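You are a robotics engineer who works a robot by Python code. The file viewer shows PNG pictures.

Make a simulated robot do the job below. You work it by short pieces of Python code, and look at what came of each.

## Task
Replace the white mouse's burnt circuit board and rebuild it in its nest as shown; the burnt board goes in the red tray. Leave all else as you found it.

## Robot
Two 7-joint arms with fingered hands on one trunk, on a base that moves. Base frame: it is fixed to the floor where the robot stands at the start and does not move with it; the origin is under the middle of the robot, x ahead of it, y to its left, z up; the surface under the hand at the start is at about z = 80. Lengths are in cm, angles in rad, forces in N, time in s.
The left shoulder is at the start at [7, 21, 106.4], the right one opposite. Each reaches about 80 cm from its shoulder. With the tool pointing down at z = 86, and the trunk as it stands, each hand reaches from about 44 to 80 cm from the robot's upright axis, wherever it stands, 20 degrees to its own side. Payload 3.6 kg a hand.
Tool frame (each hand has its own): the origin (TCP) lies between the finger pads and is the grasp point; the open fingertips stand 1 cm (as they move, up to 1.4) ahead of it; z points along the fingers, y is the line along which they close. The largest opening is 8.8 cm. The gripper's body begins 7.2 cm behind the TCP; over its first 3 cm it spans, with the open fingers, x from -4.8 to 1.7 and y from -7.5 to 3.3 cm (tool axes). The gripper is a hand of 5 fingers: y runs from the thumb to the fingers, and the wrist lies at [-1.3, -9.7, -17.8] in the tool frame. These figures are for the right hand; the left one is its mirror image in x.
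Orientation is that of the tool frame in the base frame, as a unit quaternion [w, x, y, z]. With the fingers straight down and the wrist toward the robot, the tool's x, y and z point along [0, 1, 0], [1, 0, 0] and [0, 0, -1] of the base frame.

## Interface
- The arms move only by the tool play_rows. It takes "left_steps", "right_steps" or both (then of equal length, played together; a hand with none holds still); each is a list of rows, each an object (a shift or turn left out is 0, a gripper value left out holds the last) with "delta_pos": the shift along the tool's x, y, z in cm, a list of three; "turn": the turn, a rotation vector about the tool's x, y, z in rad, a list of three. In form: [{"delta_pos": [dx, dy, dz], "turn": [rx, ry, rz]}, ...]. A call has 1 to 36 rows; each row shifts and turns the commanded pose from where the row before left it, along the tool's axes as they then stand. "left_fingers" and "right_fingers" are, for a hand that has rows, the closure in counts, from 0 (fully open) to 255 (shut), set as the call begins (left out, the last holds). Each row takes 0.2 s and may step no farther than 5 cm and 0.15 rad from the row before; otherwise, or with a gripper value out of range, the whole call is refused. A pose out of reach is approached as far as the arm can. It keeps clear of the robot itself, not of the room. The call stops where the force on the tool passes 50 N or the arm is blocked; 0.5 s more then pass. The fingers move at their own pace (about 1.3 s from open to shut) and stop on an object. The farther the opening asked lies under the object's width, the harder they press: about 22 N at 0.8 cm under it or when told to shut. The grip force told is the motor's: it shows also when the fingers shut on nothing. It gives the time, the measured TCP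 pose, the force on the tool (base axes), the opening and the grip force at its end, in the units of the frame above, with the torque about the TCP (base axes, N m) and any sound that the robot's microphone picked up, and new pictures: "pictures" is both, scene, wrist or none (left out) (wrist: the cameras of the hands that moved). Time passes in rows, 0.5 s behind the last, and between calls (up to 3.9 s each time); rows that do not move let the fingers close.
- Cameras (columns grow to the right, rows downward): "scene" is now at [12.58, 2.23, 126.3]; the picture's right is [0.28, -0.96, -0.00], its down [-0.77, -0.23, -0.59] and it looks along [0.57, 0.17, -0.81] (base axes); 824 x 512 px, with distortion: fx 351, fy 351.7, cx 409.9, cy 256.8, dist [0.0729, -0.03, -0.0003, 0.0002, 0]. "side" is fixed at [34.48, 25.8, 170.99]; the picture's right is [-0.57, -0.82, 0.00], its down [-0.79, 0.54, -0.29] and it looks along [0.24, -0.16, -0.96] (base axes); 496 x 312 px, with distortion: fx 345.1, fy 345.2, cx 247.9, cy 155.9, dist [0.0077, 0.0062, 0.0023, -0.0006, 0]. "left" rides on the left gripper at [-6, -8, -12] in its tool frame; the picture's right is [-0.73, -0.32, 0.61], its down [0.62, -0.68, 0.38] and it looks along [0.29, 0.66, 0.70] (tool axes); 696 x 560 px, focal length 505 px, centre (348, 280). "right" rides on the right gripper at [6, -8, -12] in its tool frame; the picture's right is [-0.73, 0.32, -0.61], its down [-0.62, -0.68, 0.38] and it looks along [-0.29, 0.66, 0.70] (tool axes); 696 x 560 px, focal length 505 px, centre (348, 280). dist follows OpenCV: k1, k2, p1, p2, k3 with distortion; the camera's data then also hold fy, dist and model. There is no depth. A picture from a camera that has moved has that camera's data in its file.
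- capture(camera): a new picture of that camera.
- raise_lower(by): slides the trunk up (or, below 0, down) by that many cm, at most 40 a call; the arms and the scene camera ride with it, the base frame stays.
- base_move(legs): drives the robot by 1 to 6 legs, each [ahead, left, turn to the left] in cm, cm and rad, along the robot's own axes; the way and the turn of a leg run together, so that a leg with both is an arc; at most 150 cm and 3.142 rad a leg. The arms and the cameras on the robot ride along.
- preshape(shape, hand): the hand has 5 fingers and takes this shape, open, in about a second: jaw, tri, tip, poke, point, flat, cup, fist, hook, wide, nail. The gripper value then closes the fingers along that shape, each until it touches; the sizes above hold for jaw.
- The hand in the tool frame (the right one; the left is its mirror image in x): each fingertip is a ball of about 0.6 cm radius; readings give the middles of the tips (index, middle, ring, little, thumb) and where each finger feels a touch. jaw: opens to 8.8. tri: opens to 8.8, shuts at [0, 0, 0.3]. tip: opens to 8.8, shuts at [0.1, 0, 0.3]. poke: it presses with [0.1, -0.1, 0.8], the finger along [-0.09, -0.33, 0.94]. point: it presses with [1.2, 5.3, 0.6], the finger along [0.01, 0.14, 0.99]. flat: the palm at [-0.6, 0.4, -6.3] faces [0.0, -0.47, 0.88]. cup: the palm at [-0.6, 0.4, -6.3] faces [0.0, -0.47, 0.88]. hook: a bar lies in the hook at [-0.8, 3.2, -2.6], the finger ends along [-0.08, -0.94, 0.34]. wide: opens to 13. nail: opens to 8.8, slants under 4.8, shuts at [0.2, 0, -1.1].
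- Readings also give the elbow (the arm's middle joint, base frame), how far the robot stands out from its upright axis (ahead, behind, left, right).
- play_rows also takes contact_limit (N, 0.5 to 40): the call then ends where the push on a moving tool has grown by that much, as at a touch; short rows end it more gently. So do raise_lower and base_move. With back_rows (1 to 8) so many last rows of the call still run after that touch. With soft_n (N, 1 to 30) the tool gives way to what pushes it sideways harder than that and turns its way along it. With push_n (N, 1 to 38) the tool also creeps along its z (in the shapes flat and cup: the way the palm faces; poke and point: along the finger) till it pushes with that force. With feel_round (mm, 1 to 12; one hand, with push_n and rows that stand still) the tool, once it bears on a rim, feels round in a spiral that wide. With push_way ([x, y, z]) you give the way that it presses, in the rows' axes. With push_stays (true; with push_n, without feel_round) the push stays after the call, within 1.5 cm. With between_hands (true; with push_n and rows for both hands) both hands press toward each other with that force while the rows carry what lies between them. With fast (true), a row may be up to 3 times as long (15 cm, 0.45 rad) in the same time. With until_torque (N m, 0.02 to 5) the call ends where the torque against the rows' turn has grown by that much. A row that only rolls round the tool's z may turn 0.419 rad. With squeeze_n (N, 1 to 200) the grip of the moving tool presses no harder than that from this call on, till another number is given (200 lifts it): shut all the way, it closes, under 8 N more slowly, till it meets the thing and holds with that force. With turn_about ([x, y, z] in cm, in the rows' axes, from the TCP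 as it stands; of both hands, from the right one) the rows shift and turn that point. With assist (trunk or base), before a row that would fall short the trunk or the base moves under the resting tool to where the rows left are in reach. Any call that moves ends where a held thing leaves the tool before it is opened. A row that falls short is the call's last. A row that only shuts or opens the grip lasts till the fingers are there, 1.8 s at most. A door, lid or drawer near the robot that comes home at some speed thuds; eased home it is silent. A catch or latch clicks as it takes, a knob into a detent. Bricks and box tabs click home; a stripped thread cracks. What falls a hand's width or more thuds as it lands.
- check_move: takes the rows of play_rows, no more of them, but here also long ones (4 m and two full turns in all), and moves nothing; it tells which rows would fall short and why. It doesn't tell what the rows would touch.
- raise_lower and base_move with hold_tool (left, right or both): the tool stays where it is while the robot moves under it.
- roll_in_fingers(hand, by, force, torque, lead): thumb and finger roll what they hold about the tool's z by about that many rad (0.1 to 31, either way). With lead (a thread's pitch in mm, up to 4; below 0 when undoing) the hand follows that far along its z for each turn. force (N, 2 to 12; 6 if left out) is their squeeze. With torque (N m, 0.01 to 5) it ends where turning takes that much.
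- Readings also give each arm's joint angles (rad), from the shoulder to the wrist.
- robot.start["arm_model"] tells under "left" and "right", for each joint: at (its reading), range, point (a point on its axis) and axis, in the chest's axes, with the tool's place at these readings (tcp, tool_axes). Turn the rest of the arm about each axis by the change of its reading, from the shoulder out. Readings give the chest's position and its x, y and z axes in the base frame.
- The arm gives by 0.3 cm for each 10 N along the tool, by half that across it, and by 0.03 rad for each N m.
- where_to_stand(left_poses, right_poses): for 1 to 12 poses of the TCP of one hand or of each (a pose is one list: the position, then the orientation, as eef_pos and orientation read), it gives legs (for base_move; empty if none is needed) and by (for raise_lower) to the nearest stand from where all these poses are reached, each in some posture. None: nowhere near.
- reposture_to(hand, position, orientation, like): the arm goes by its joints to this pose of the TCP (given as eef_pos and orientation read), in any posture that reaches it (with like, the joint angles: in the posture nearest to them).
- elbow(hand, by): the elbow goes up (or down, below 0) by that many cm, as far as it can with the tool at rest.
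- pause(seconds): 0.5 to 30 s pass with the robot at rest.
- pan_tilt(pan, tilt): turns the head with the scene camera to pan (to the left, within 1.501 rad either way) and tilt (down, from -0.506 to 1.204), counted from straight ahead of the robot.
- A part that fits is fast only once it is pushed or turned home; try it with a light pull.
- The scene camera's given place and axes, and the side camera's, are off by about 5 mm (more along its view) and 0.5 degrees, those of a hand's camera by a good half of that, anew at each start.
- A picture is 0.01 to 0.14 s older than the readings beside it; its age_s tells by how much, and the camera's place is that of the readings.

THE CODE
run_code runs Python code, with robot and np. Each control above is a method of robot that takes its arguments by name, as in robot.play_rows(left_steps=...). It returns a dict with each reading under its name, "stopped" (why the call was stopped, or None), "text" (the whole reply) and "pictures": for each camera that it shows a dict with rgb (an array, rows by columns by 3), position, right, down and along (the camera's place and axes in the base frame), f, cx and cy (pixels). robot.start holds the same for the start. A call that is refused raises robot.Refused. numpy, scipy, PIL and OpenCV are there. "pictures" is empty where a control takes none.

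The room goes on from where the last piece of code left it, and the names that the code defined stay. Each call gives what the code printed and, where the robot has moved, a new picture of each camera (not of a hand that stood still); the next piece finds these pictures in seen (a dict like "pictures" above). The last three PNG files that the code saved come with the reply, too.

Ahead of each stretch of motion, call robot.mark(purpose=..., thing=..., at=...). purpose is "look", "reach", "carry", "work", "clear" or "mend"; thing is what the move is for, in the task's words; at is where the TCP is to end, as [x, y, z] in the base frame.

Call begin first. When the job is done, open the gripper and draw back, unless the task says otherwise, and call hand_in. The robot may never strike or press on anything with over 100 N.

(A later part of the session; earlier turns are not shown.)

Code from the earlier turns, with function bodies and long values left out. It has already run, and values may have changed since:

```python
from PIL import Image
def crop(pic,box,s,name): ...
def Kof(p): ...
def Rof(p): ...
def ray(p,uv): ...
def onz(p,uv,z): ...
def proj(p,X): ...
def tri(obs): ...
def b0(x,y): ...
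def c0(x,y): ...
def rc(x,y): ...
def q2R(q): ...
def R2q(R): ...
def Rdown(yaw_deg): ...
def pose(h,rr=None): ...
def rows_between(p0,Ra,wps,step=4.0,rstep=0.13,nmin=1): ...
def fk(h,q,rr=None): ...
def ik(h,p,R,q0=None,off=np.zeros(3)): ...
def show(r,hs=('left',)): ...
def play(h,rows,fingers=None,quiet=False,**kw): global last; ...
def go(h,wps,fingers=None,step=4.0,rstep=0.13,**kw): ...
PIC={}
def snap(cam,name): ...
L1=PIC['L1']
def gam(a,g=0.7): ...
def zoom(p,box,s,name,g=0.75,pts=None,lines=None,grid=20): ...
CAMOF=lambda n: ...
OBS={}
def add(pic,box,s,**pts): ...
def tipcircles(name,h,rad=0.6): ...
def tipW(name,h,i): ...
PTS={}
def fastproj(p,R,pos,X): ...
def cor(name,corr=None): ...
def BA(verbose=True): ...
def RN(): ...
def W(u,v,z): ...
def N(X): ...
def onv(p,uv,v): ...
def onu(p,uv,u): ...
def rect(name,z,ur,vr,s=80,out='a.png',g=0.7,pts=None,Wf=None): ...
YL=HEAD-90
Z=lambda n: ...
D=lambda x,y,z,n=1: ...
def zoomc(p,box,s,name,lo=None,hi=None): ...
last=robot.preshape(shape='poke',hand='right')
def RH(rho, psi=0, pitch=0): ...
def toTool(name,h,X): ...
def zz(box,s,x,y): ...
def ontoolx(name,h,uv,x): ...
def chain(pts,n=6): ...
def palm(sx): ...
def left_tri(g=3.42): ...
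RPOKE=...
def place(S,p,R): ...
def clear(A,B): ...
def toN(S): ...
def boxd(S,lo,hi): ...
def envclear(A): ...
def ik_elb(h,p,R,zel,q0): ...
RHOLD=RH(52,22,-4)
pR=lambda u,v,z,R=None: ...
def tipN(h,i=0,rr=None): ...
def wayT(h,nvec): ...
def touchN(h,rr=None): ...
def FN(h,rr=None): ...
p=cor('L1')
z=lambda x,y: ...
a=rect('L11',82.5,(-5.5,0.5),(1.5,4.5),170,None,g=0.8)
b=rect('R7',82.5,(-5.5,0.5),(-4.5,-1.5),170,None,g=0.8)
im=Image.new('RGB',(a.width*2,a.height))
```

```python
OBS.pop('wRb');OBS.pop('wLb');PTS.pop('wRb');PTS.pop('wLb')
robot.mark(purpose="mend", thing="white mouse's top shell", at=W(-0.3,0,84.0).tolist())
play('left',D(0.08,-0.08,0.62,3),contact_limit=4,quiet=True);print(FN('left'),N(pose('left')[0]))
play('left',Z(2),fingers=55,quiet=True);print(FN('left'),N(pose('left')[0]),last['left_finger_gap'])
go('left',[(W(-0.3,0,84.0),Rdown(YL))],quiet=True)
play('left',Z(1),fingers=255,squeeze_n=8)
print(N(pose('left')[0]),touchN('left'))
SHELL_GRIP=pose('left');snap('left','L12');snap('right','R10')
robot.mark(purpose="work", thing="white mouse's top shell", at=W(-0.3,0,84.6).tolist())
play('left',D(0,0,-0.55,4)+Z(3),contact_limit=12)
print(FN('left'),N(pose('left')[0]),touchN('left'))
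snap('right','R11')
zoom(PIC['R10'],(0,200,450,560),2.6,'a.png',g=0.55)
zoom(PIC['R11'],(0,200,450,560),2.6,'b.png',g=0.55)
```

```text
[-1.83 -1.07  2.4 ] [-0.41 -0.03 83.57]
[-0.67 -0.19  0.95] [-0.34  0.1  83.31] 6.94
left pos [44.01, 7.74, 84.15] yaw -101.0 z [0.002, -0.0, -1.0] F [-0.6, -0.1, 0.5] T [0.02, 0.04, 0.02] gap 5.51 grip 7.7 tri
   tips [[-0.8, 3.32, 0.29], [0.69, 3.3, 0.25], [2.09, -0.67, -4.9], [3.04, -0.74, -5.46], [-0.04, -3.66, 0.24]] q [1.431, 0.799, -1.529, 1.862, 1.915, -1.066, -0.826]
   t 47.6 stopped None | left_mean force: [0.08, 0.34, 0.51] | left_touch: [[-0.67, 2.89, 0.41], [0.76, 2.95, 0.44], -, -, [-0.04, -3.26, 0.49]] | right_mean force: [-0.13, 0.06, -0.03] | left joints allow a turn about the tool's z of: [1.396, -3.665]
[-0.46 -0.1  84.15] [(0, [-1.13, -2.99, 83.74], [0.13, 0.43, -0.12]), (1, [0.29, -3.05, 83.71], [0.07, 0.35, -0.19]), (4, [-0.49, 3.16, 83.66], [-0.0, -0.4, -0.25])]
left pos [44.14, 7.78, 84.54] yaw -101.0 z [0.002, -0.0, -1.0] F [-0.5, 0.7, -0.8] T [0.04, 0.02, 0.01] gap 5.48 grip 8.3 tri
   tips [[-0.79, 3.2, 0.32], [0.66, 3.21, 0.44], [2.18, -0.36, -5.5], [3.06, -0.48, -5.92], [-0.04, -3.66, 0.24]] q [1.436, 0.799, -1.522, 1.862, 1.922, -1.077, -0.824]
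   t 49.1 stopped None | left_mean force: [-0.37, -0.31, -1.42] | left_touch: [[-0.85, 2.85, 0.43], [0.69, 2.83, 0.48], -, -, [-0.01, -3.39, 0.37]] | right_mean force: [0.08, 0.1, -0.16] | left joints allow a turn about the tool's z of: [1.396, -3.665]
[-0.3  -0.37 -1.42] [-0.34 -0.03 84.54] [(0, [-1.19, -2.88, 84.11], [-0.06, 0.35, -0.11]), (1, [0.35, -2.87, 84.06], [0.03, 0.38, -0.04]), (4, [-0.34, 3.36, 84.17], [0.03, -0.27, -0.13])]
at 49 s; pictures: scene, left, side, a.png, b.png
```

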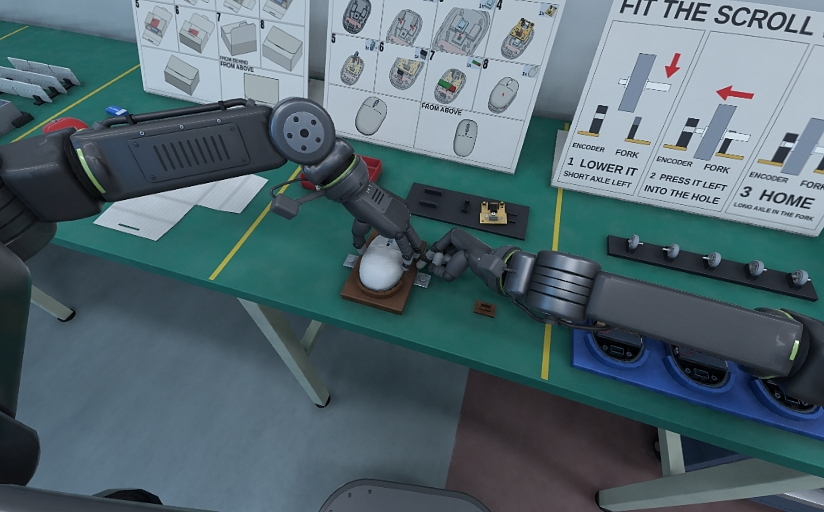

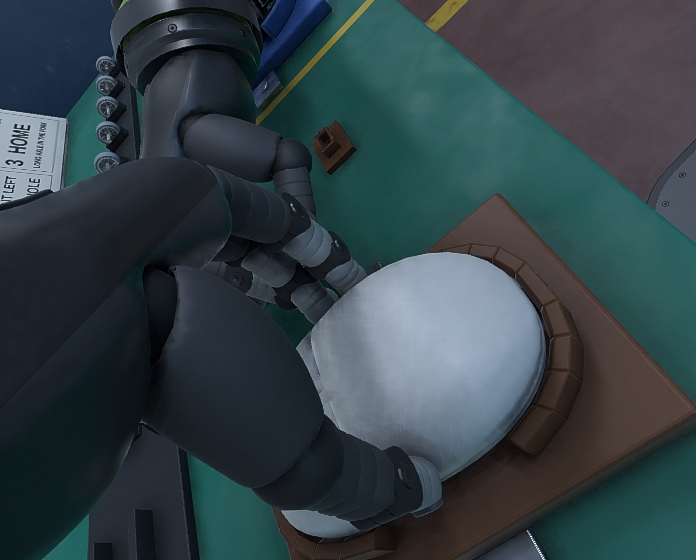

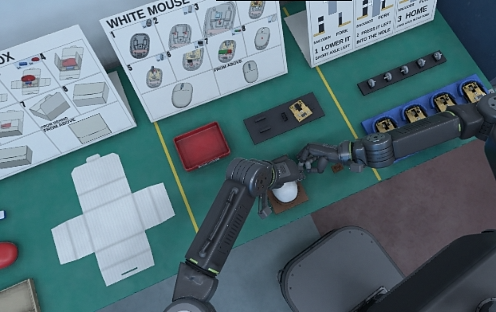

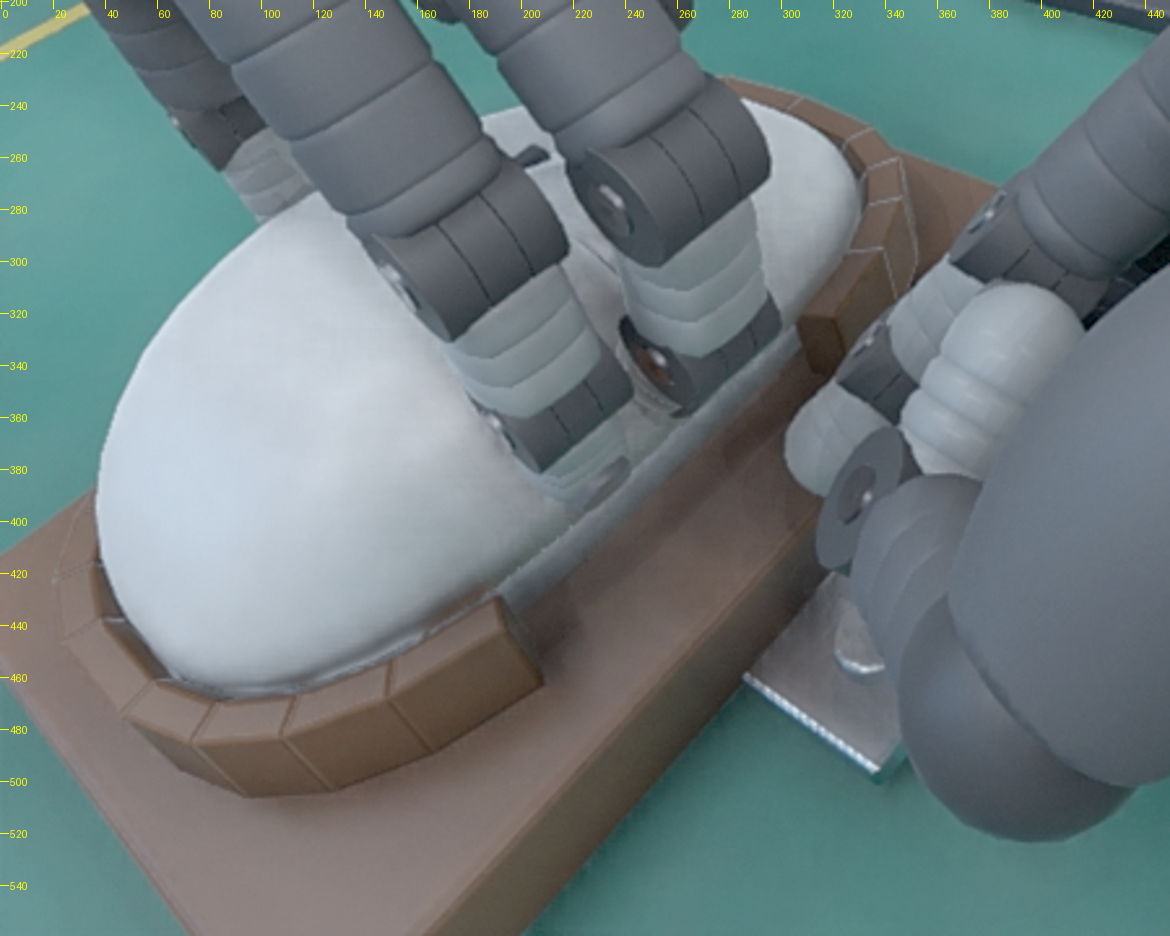

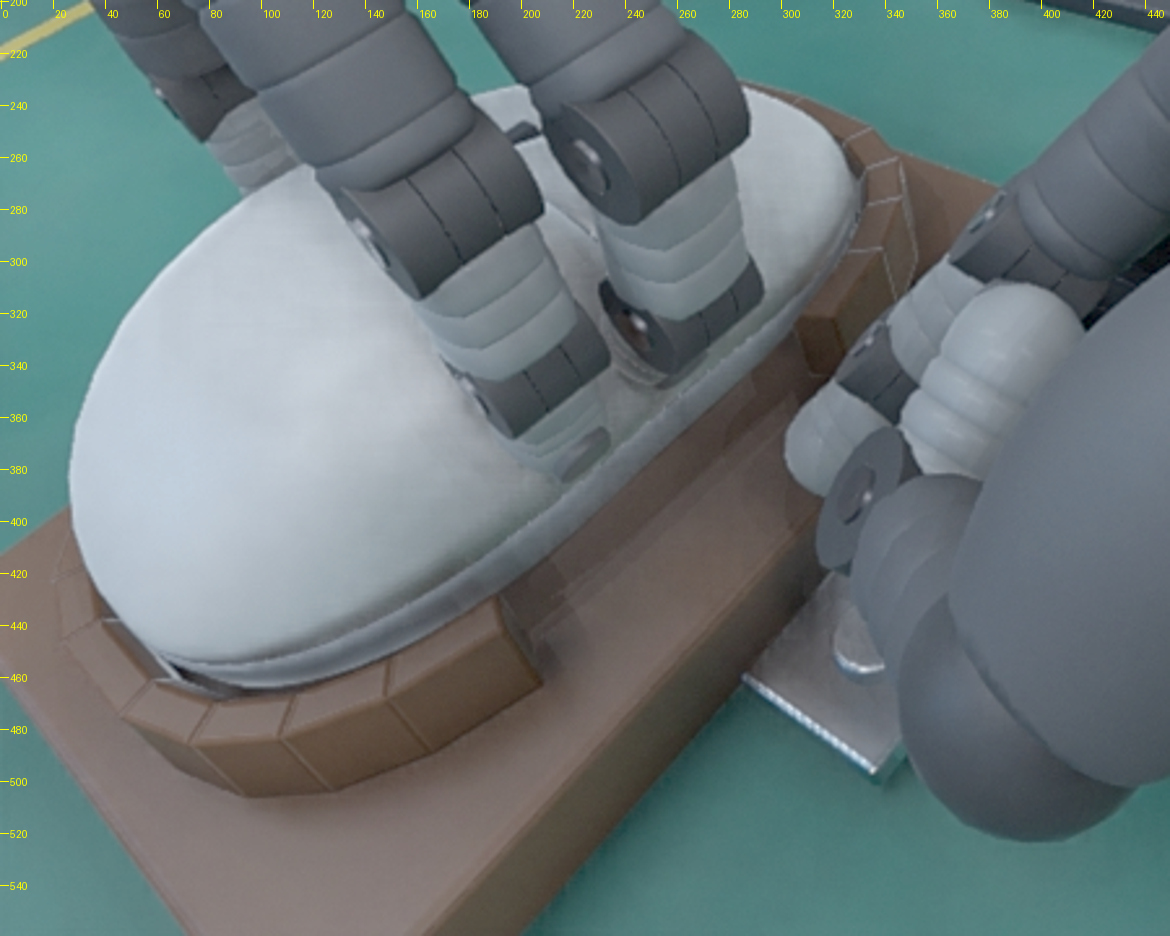

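```python
robot.mark(purpose="mend", thing="white mouse", at=W(-0.4,0,84.1).tolist())
play('left',D(0,-0.06,0.56,3),contact_limit=4,quiet=True);print(FN('left'),N(pose('left')[0]))
LA=place(left_tri(3.25),*pose('left'))
for u in (0.6,0.8,1.0,1.2):
    A=place(RPOKE,pR(u,-3.5,82.45),RHOLD);print(u,round(clear(A,LA),2),round(envclear(A),2))
robot.mark(purpose="reach", thing="white mouse's base", at=pR(1.0,-3.6,82.45).tolist())
go('right',[(pR(1.0,-4.3,82.47),RHOLD,2),(pR(1.0,-3.3,82.47),RHOLD,6)],step=1.0,contact_limit=3)
print(tipN('right'),touchN('right'),FN('right'),'L',FN('left'))
snap('right','R12')
zoom(PIC['R12'],(150,230,450,480),4,'a.png',g=0.55)
```

```text
[ 0.33 -0.65  1.8 ] [-0.3   0.02 84.16]
0.6 0.09 0.42
0.8 0.1 0.24
1.0 0.13 0.07
1.2 0.15 -0.11
right pos [44.9, 3.57, 82.31] yaw 7.8 z [-0.077, 0.785, -0.614] F [-0.2, -2.4, -0.6] T [-0.01, -0.03, 0.02] gap 0.0 grip 0.0 poke
   tips [[0.24, -0.02, 0.19], [-0.78, -0.24, -3.88], [-2.05, -0.6, -4.67], [-3.19, -0.71, -5.2], [0.51, -0.26, -3.44]] q [0.984, 0.761, -1.422, 2.131, -2.723, 0.62, -1.288]
   t 52.4 stopped stopped in row 8 (right hand): the force on the tool changed by as much as was asked; the commanded pose now lies on the row's line, as far along as the tool got | left_touch: [[-0.83, 2.9, 0.49], [0.68, 2.71, 0.52], -, -, [-0.01, -3.24, 0.36]] | right_touch: [[0.42, 0.26, 0.89], -, -, -, -] | right joints allow a turn about the tool's z of: [6.283, -2.443] | stopped in row 8 (right hand): the force on the tool changed by as much as was asked; the commanded pose now lies on the row's line, as far along as the tool got
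[ 1.09 -3.75 82.38] [(0, [1.15, -3.03, 82.11], [0.07, 0.72, -0.27])] [ 0.26 -2.39 -0.6 ] L [ 0.71 -1.59  1.1 ]
at 52 s; pictures: scene, right, left, side, a.png
```

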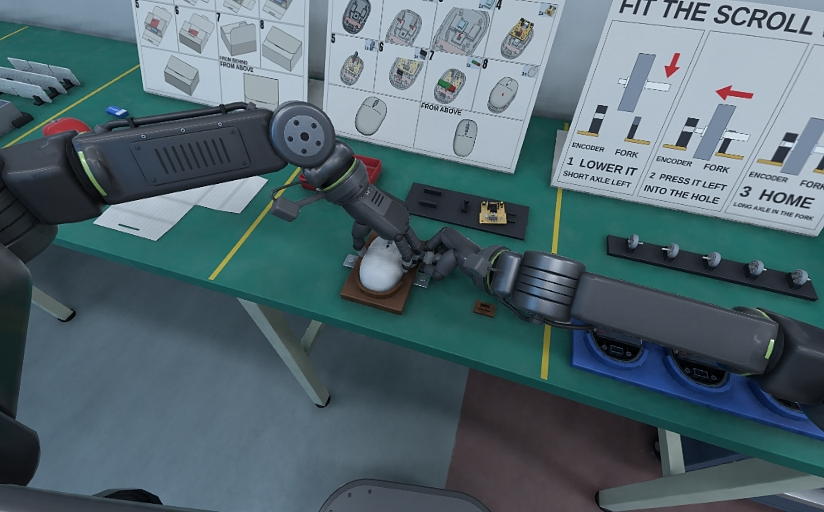

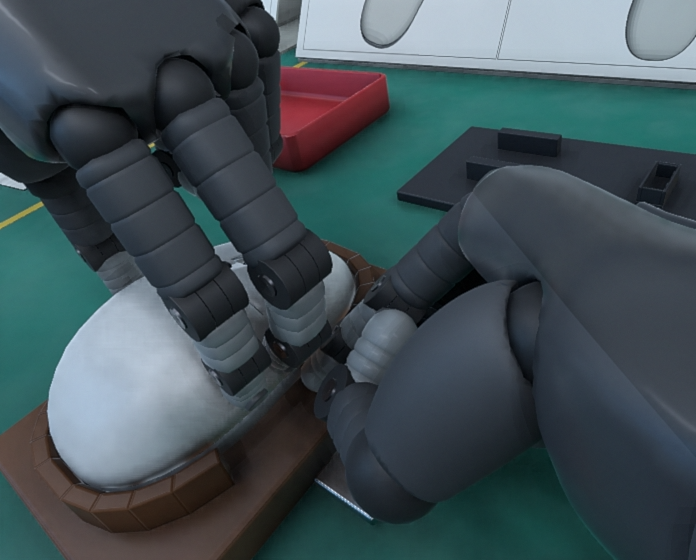

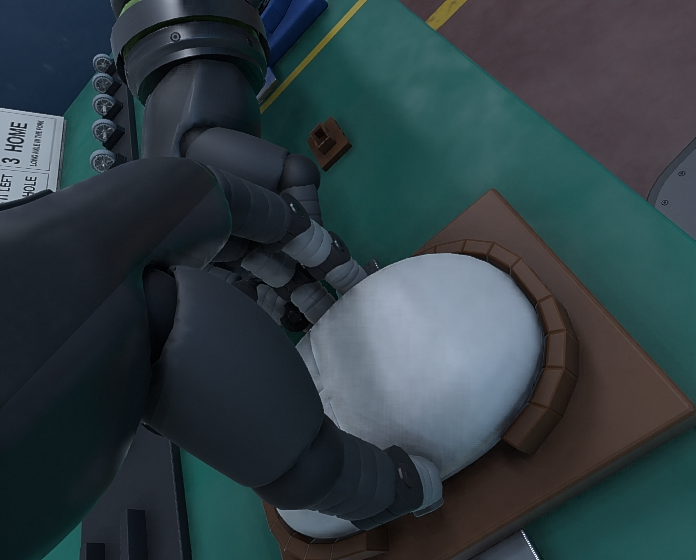

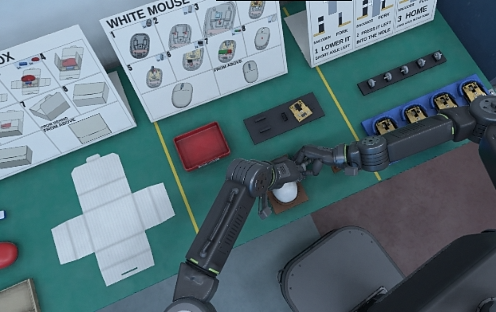

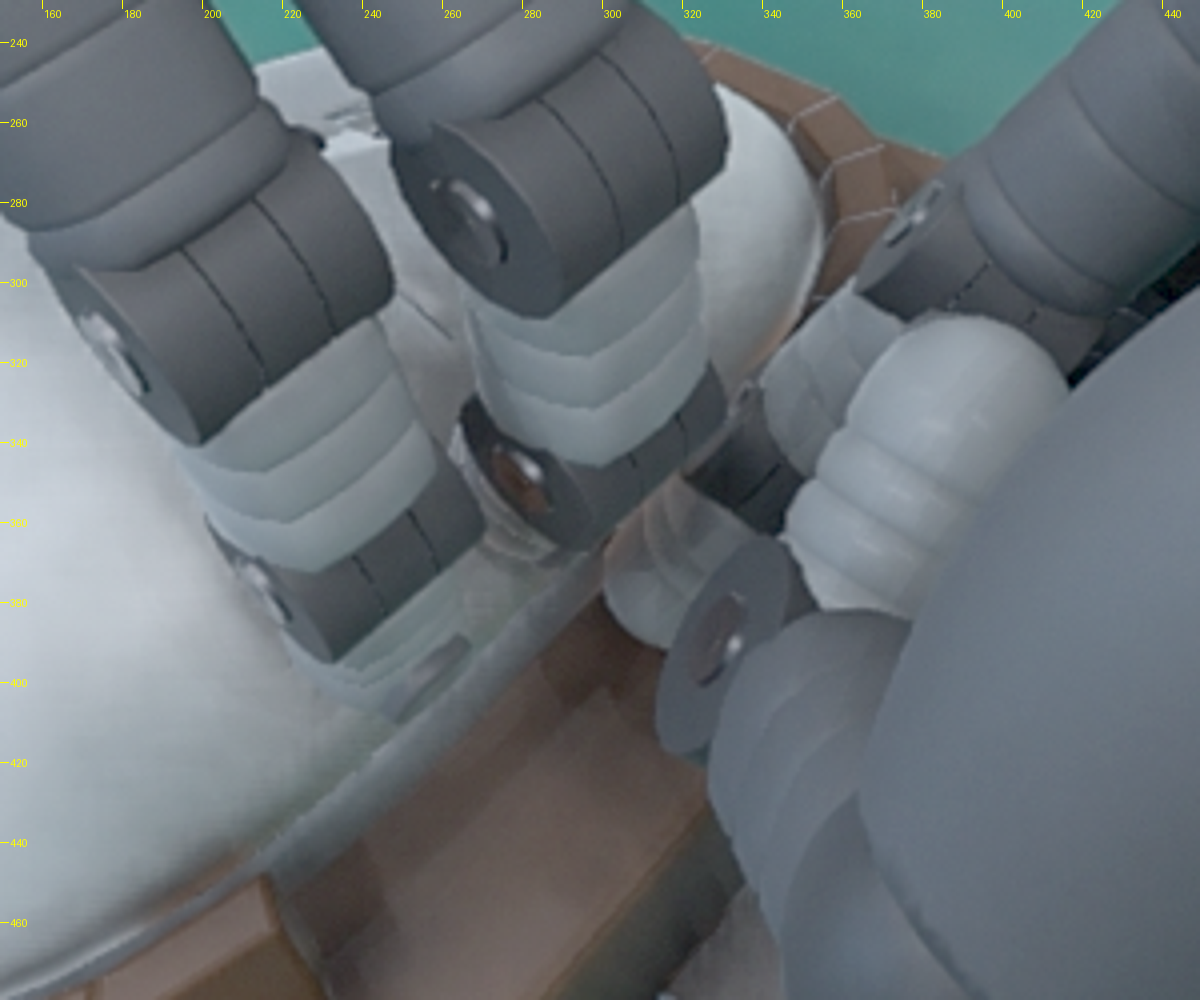

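```python
def DN(h,u,v,z,n=1):
    d=pose(h)[1].T@RN()@np.array([u,v,z],float);return D(*[float(x) for x in d],n)
robot.mark(purpose="work", thing="white mouse's base", at=pR(1.0,-3.6,82.75).tolist())
play('right',Z(3)+DN('right',0,0,0.5,5)+Z(3),push_n=8,push_way=wayT('right',(0,1,0.0)),push_stays=True)
print(tipN('right'),touchN('right'),FN('right'),'L',FN('left'),N(pose('left')[0]))
snap('right','R13')
zoom(PIC['R13'],(150,230,450,480),4,'a.png',g=0.55)
```

```text
right pos [45.0, 3.74, 82.9] yaw 7.6 z [-0.076, 0.784, -0.616] F [0.6, -8.7, -5.7] T [-0.11, 0.01, -0.01] gap 0.0 grip 0.1 poke
   tips [[0.24, -0.02, 0.19], [-0.78, -0.24, -3.88], [-2.05, -0.6, -4.67], [-3.19, -0.71, -5.2], [0.51, -0.26, -3.44]] q [0.995, 0.759, -1.419, 2.136, -2.712, 0.637, -1.29]
   t 54.7 stopped None | left_mean force: [-0.05, 0.7, 2.82] | left_touch: [[-0.79, 2.85, 0.43], [0.81, 2.79, 0.32], -, -, [-0.09, -3.26, 0.35]] | right_mean force: [-0.83, -8.42, -4.73] | right_still pressing with: 8 | right_touch: [[0.37, 0.11, 0.89], -, -, -, -] | right joints allow a turn about the tool's z of: [6.283, -2.618]
[ 1.15 -3.56 82.97] [(0, [1.09, -2.92, 82.65], [-0.06, 0.64, -0.32])] [ 0.78 -8.43 -4.73] L [-0.18  0.68  2.82] [-0.35 -0.1  84.28]
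at 55 s; pictures: scene, right, side, a.png
```

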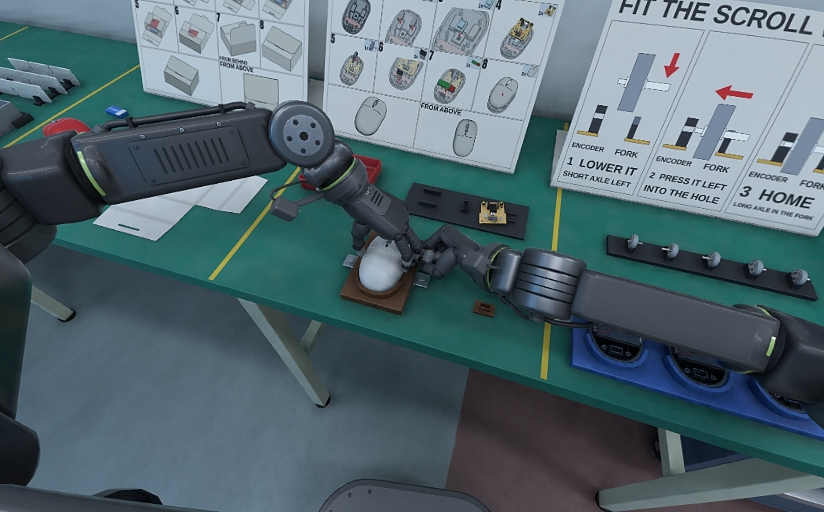

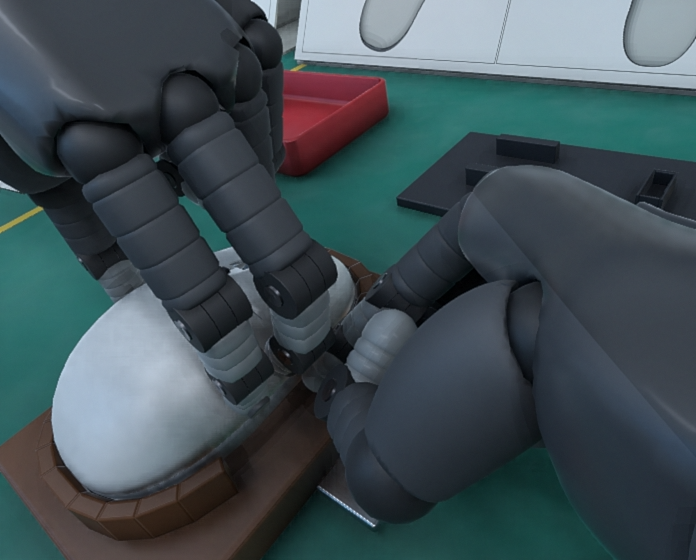

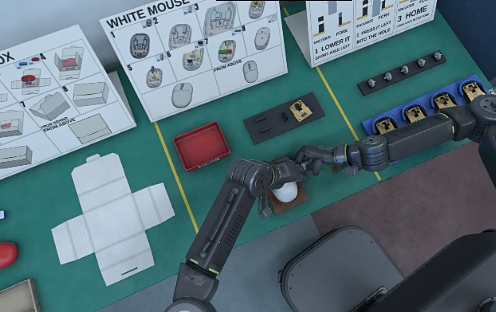

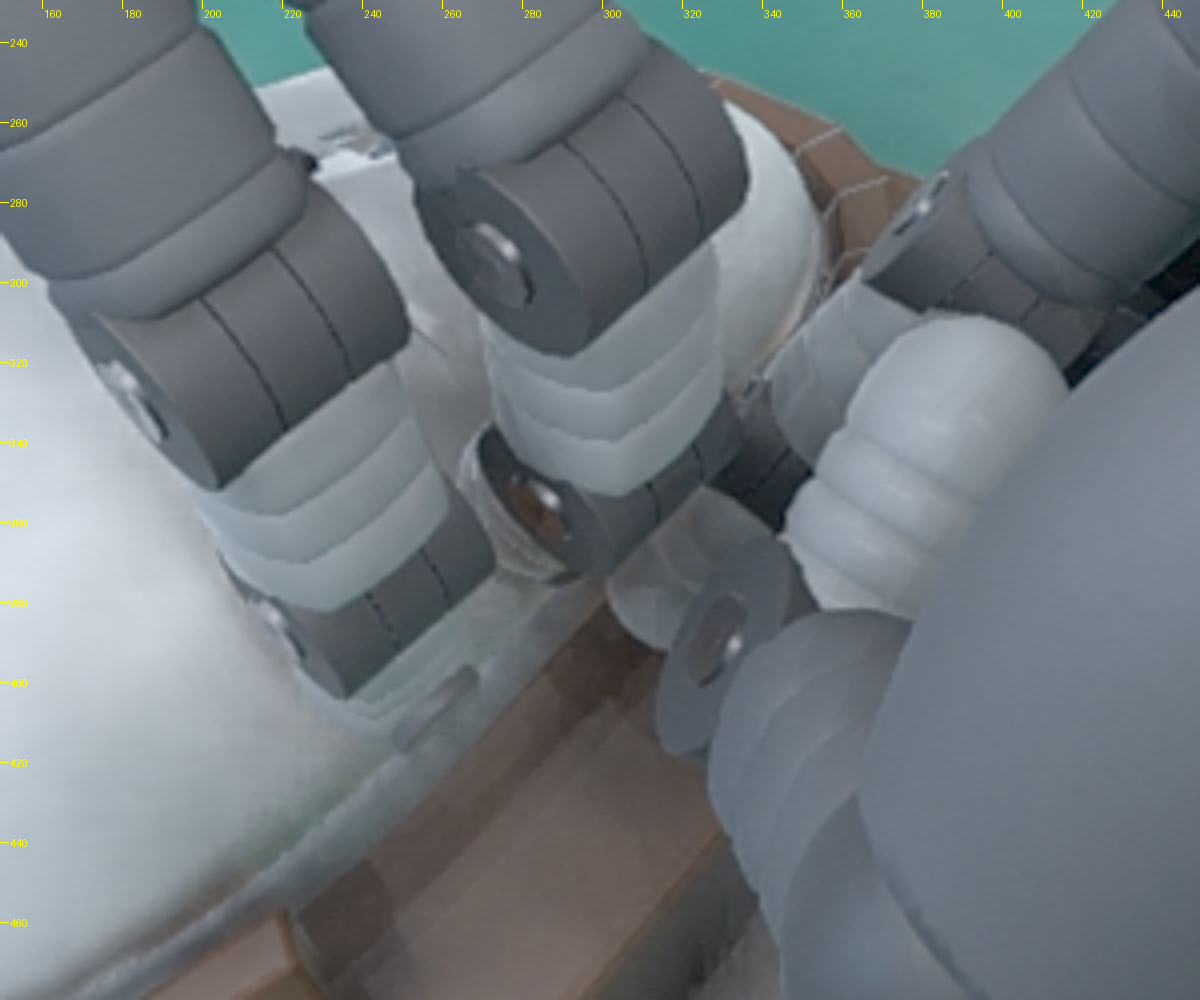

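```python
play('right',Z(4)+DN('right',0,0,-0.45,5)+Z(3),push_n=22,push_way=wayT('right',(0,1,0.0)),push_stays=True)
print(tipN('right'),touchN('right'),FN('right'),'L',FN('left'),N(pose('left')[0]))
snap('right','R14')
zoom(PIC['R14'],(150,230,450,480),4,'a.png',g=0.55)
```

```text
right pos [45.32, 4.1, 82.43] yaw 7.6 z [-0.075, 0.785, -0.614] F [2.8, -20.8, 1.1] T [0.07, 0.08, 0.11] gap 0.0 grip 0.0 poke
   tips [[0.37, -0.91, -0.19], [-0.78, -0.24, -3.88], [-2.05, -0.6, -4.67], [-3.19, -0.71, -5.2], [0.51, -0.26, -3.44]] q [0.99, 0.733, -1.417, 2.114, -2.719, 0.639, -1.29]
   t 57.3 stopped None | left_mean force: [-1.06, 2.21, 3.64] | left_touch: [[-0.74, 2.66, 0.32], [0.65, 2.65, 0.4], -, -, [0.06, -3.45, 0.4]] | right_mean force: [2.55, -19.51, 0.63] | right_still pressing with: 22 | right_touch: [[0.54, -0.46, 0.29], -, -, -, -] | right joints allow a turn about the tool's z of: [6.283, -2.618] | heard: pop
[ 0.61 -3.65 82.79] [(0, [0.89, -3.04, 82.66], [0.28, 0.6, -0.14])] [  6.19 -18.68   0.63] L [-1.46  1.97  3.64] [-0.36 -0.09 84.3 ]
at 57 s; pictures: scene, right, side, a.png
```

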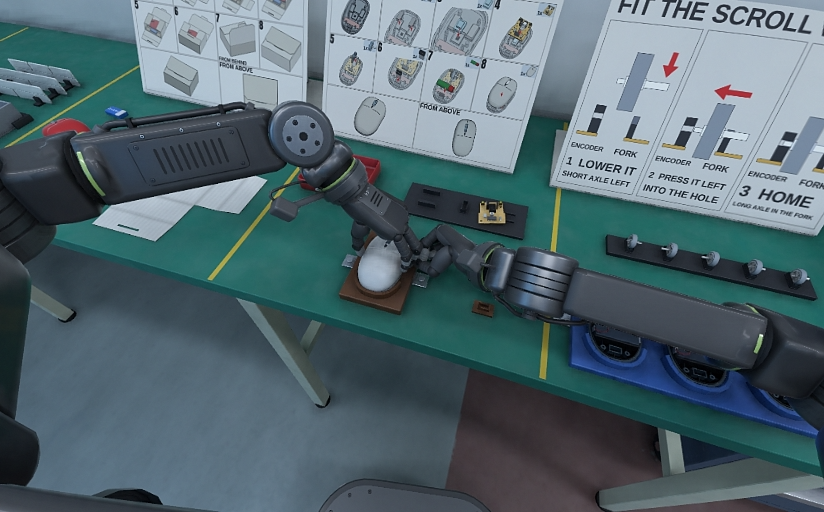

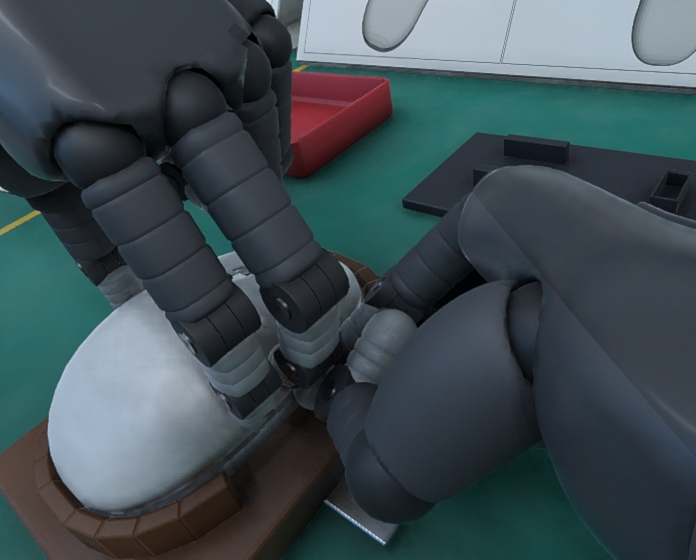

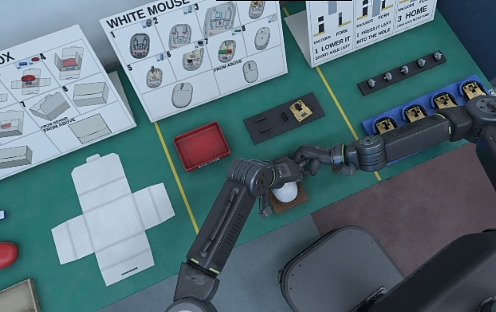

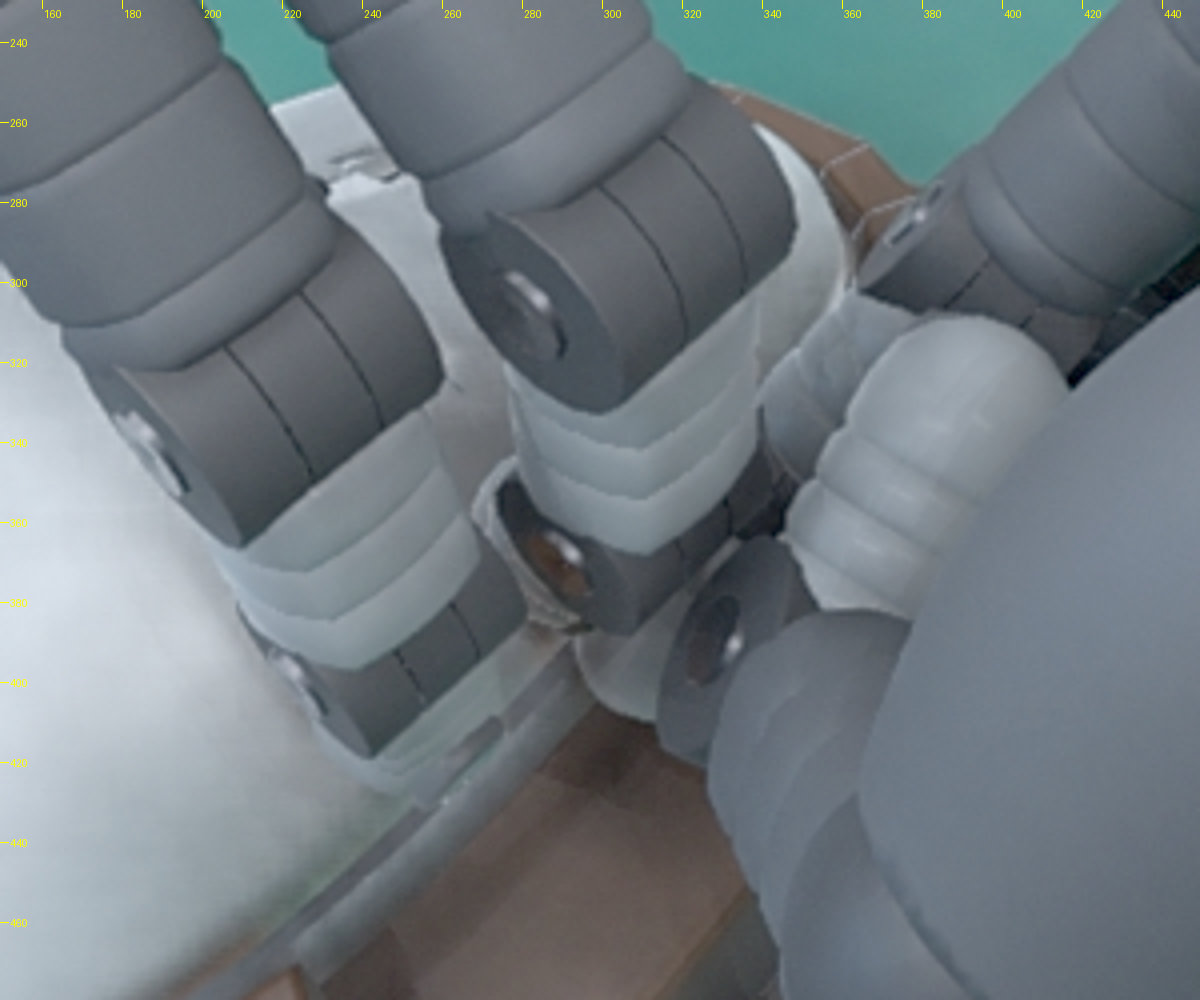

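```python
robot.mark(purpose="carry", thing="white mouse's top shell", at=W(-0.35,0,85.3).tolist())
last=robot.play_rows(left_steps=D(0,0,-1.1,5)+Z(2),right_steps=DN('right',-0.2,-2.2,0.2,5)+Z(2));show(last,('left','right'))
print(tipN('right'),'L',FN('left'),N(pose('left')[0]),touchN('left'))
snap('right','R15');snap('left','L13')
zoom(PIC['R15'],(0,200,450,560),2.6,'a.png',g=0.55)
zoom(PIC['L13'],(250,150,696,560),2.5,'b.png')
```

```text
left pos [44.24, 7.77, 85.19] yaw -100.9 z [0.002, -0.0, -1.0] F [0.2, 0.2, 0.5] T [0.02, -0.02, 0.02] gap 5.1 grip 7.9 tri
   tips [[-0.75, 3.08, 0.28], [0.81, 2.92, 0.16], [2.18, -0.36, -5.5], [3.06, -0.48, -5.92], [0.09, -3.38, 0.23]] q [1.443, 0.803, -1.51, 1.866, 1.927, -1.089, -0.815]
right pos [44.5, 2.88, 82.74] yaw 7.8 z [-0.079, 0.785, -0.614] F [0.2, 0.1, 0.3] T [0.05, -0.02, -0.01] gap 0.0 grip 0.1 poke
   tips [[0.23, -0.09, 0.14], [-0.78, -0.24, -3.88], [-2.05, -0.6, -4.67], [-3.19, -0.71, -5.2], [0.51, -0.26, -3.44]] q [0.979, 0.791, -1.412, 2.157, -2.714, 0.618, -1.295]
   t 59.3 stopped None | left_mean force: [0.24, -0.49, -0.68] | left_touch: [[-0.68, 2.75, 0.36], [0.7, 2.59, 0.52], -, -, [-0.04, -3.01, 0.47]] | right_mean force: [0.18, 0.05, 0.08] | left joints allow a turn about the tool's z of: [1.396, -3.665] | right joints allow a turn about the tool's z of: [6.283, -2.443]
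[ 0.77 -4.57 82.83] L [ 0.33 -0.44 -0.68] [-0.24 -0.03 85.19] [(0, [-0.92, -2.78, 84.83], [0.07, 0.33, -0.08]), (1, [0.46, -2.62, 84.67], [-0.11, 0.33, -0.36]), (4, [-0.28, 2.98, 84.72], [-0.13, -0.37, -0.24])]
at 59 s; pictures: scene, right, left, side, a.png, b.png
```

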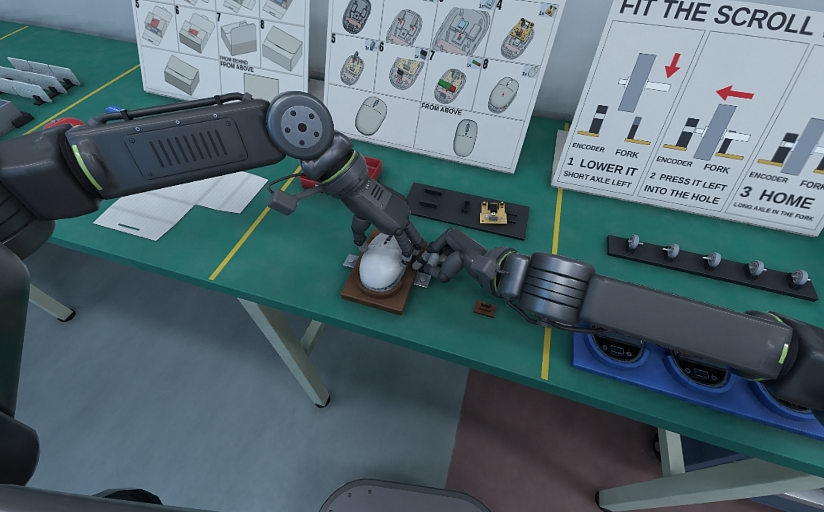

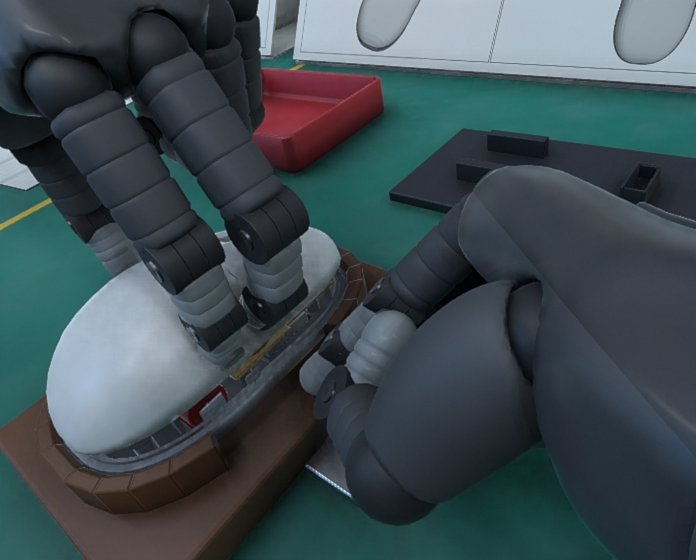

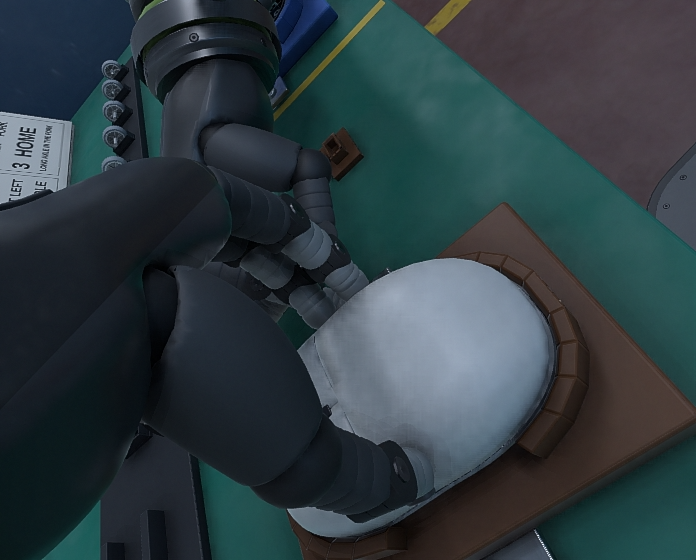

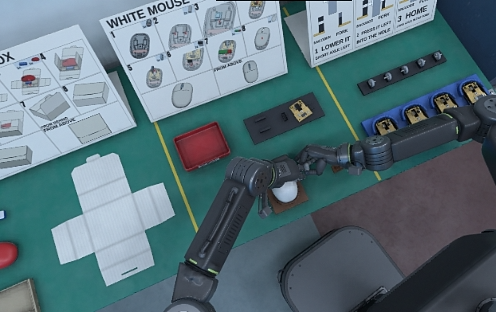

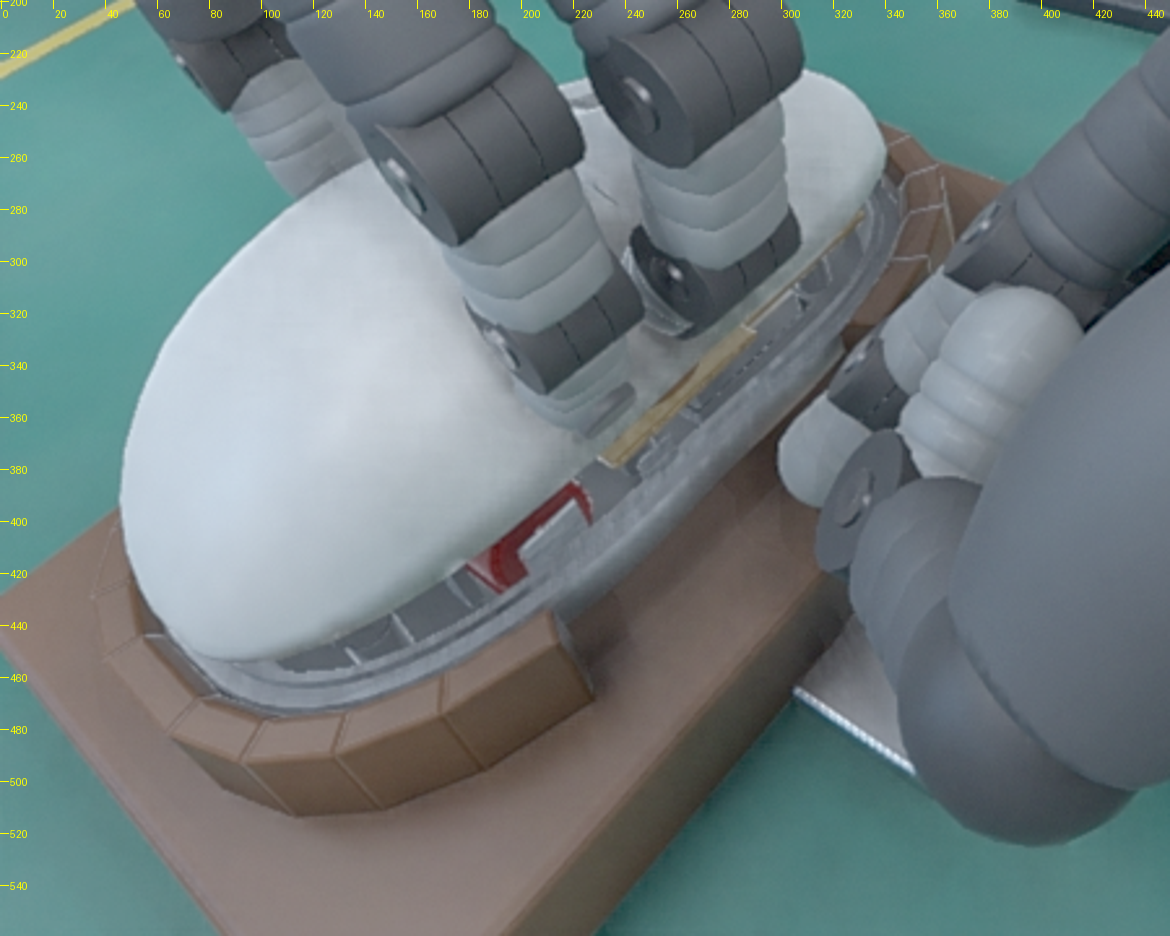

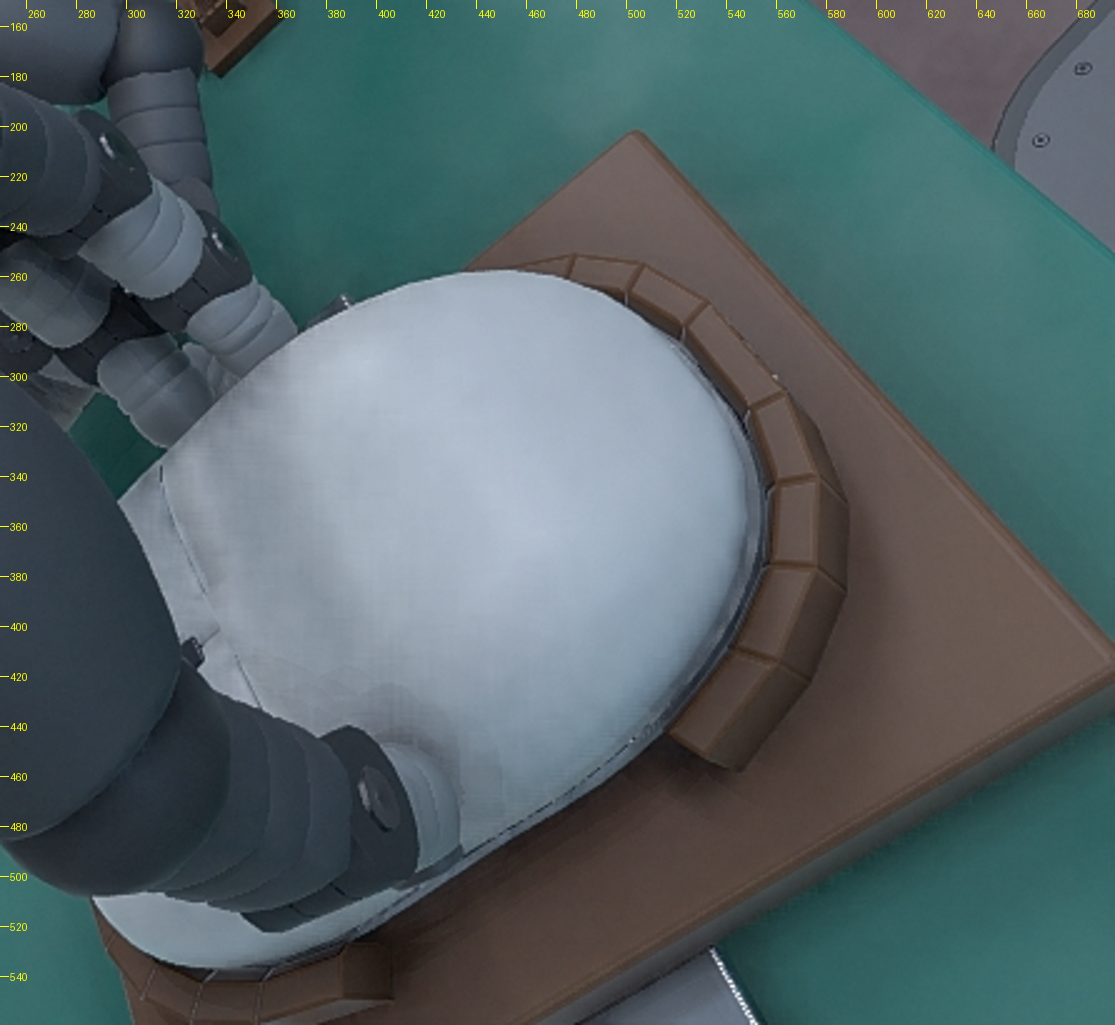

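```python
robot.mark(purpose="mend", thing="white mouse's top shell", at=W(-0.3,0,83.7).tolist())
play('left',D(0,0,0.5,3),contact_limit=2,quiet=True);print(FN('left'),N(pose('left')[0]),last['stopped'])
snap('right','R16')
play('left',Z(2),fingers=48);print(N(pose('left')[0]))
snap('right','R17');snap('left','L14')
zoom(PIC['R16'],(0,200,450,560),2.6,'c.png',g=0.55)
zoom(PIC['R17'],(0,200,450,560),2.6,'a.png',g=0.55)
zoom(PIC['L14'],(250,150,696,560),2.5,'b.png')
```

```text
[-0.32 -0.47  0.7 ] [-0.16 -0.06 85.16] stopped in row 3 (left hand): the force on the tool changed by as much as was asked; the commanded pose now lies on the row's line, as far along as the tool got
left pos [44.33, 7.86, 85.27] yaw -100.9 z [0.002, -0.0, -1.0] F [-0.1, 0.1, 0.3] T [0.02, 0.01, 0.01] gap 7.2 grip 0.0 tri
   tips [[-0.86, 4.08, 0.38], [0.76, 4.09, 0.3], [2.04, -0.63, -4.72], [3.1, -0.57, -5.37], [-0.02, -4.31, 0.31]] q [1.44, 0.801, -1.508, 1.862, 1.925, -1.091, -0.819]
   t 62.1 stopped None | left_mean force: [0.19, -0.3, 0.45] | right_mean force: [-0.01, 0.13, -0.02] | left joints allow a turn about the tool's z of: [1.222, -3.665]
[-0.17  0.08 85.27]
at 62 s; pictures: scene, left, side, c.png, a.png, b.png
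```

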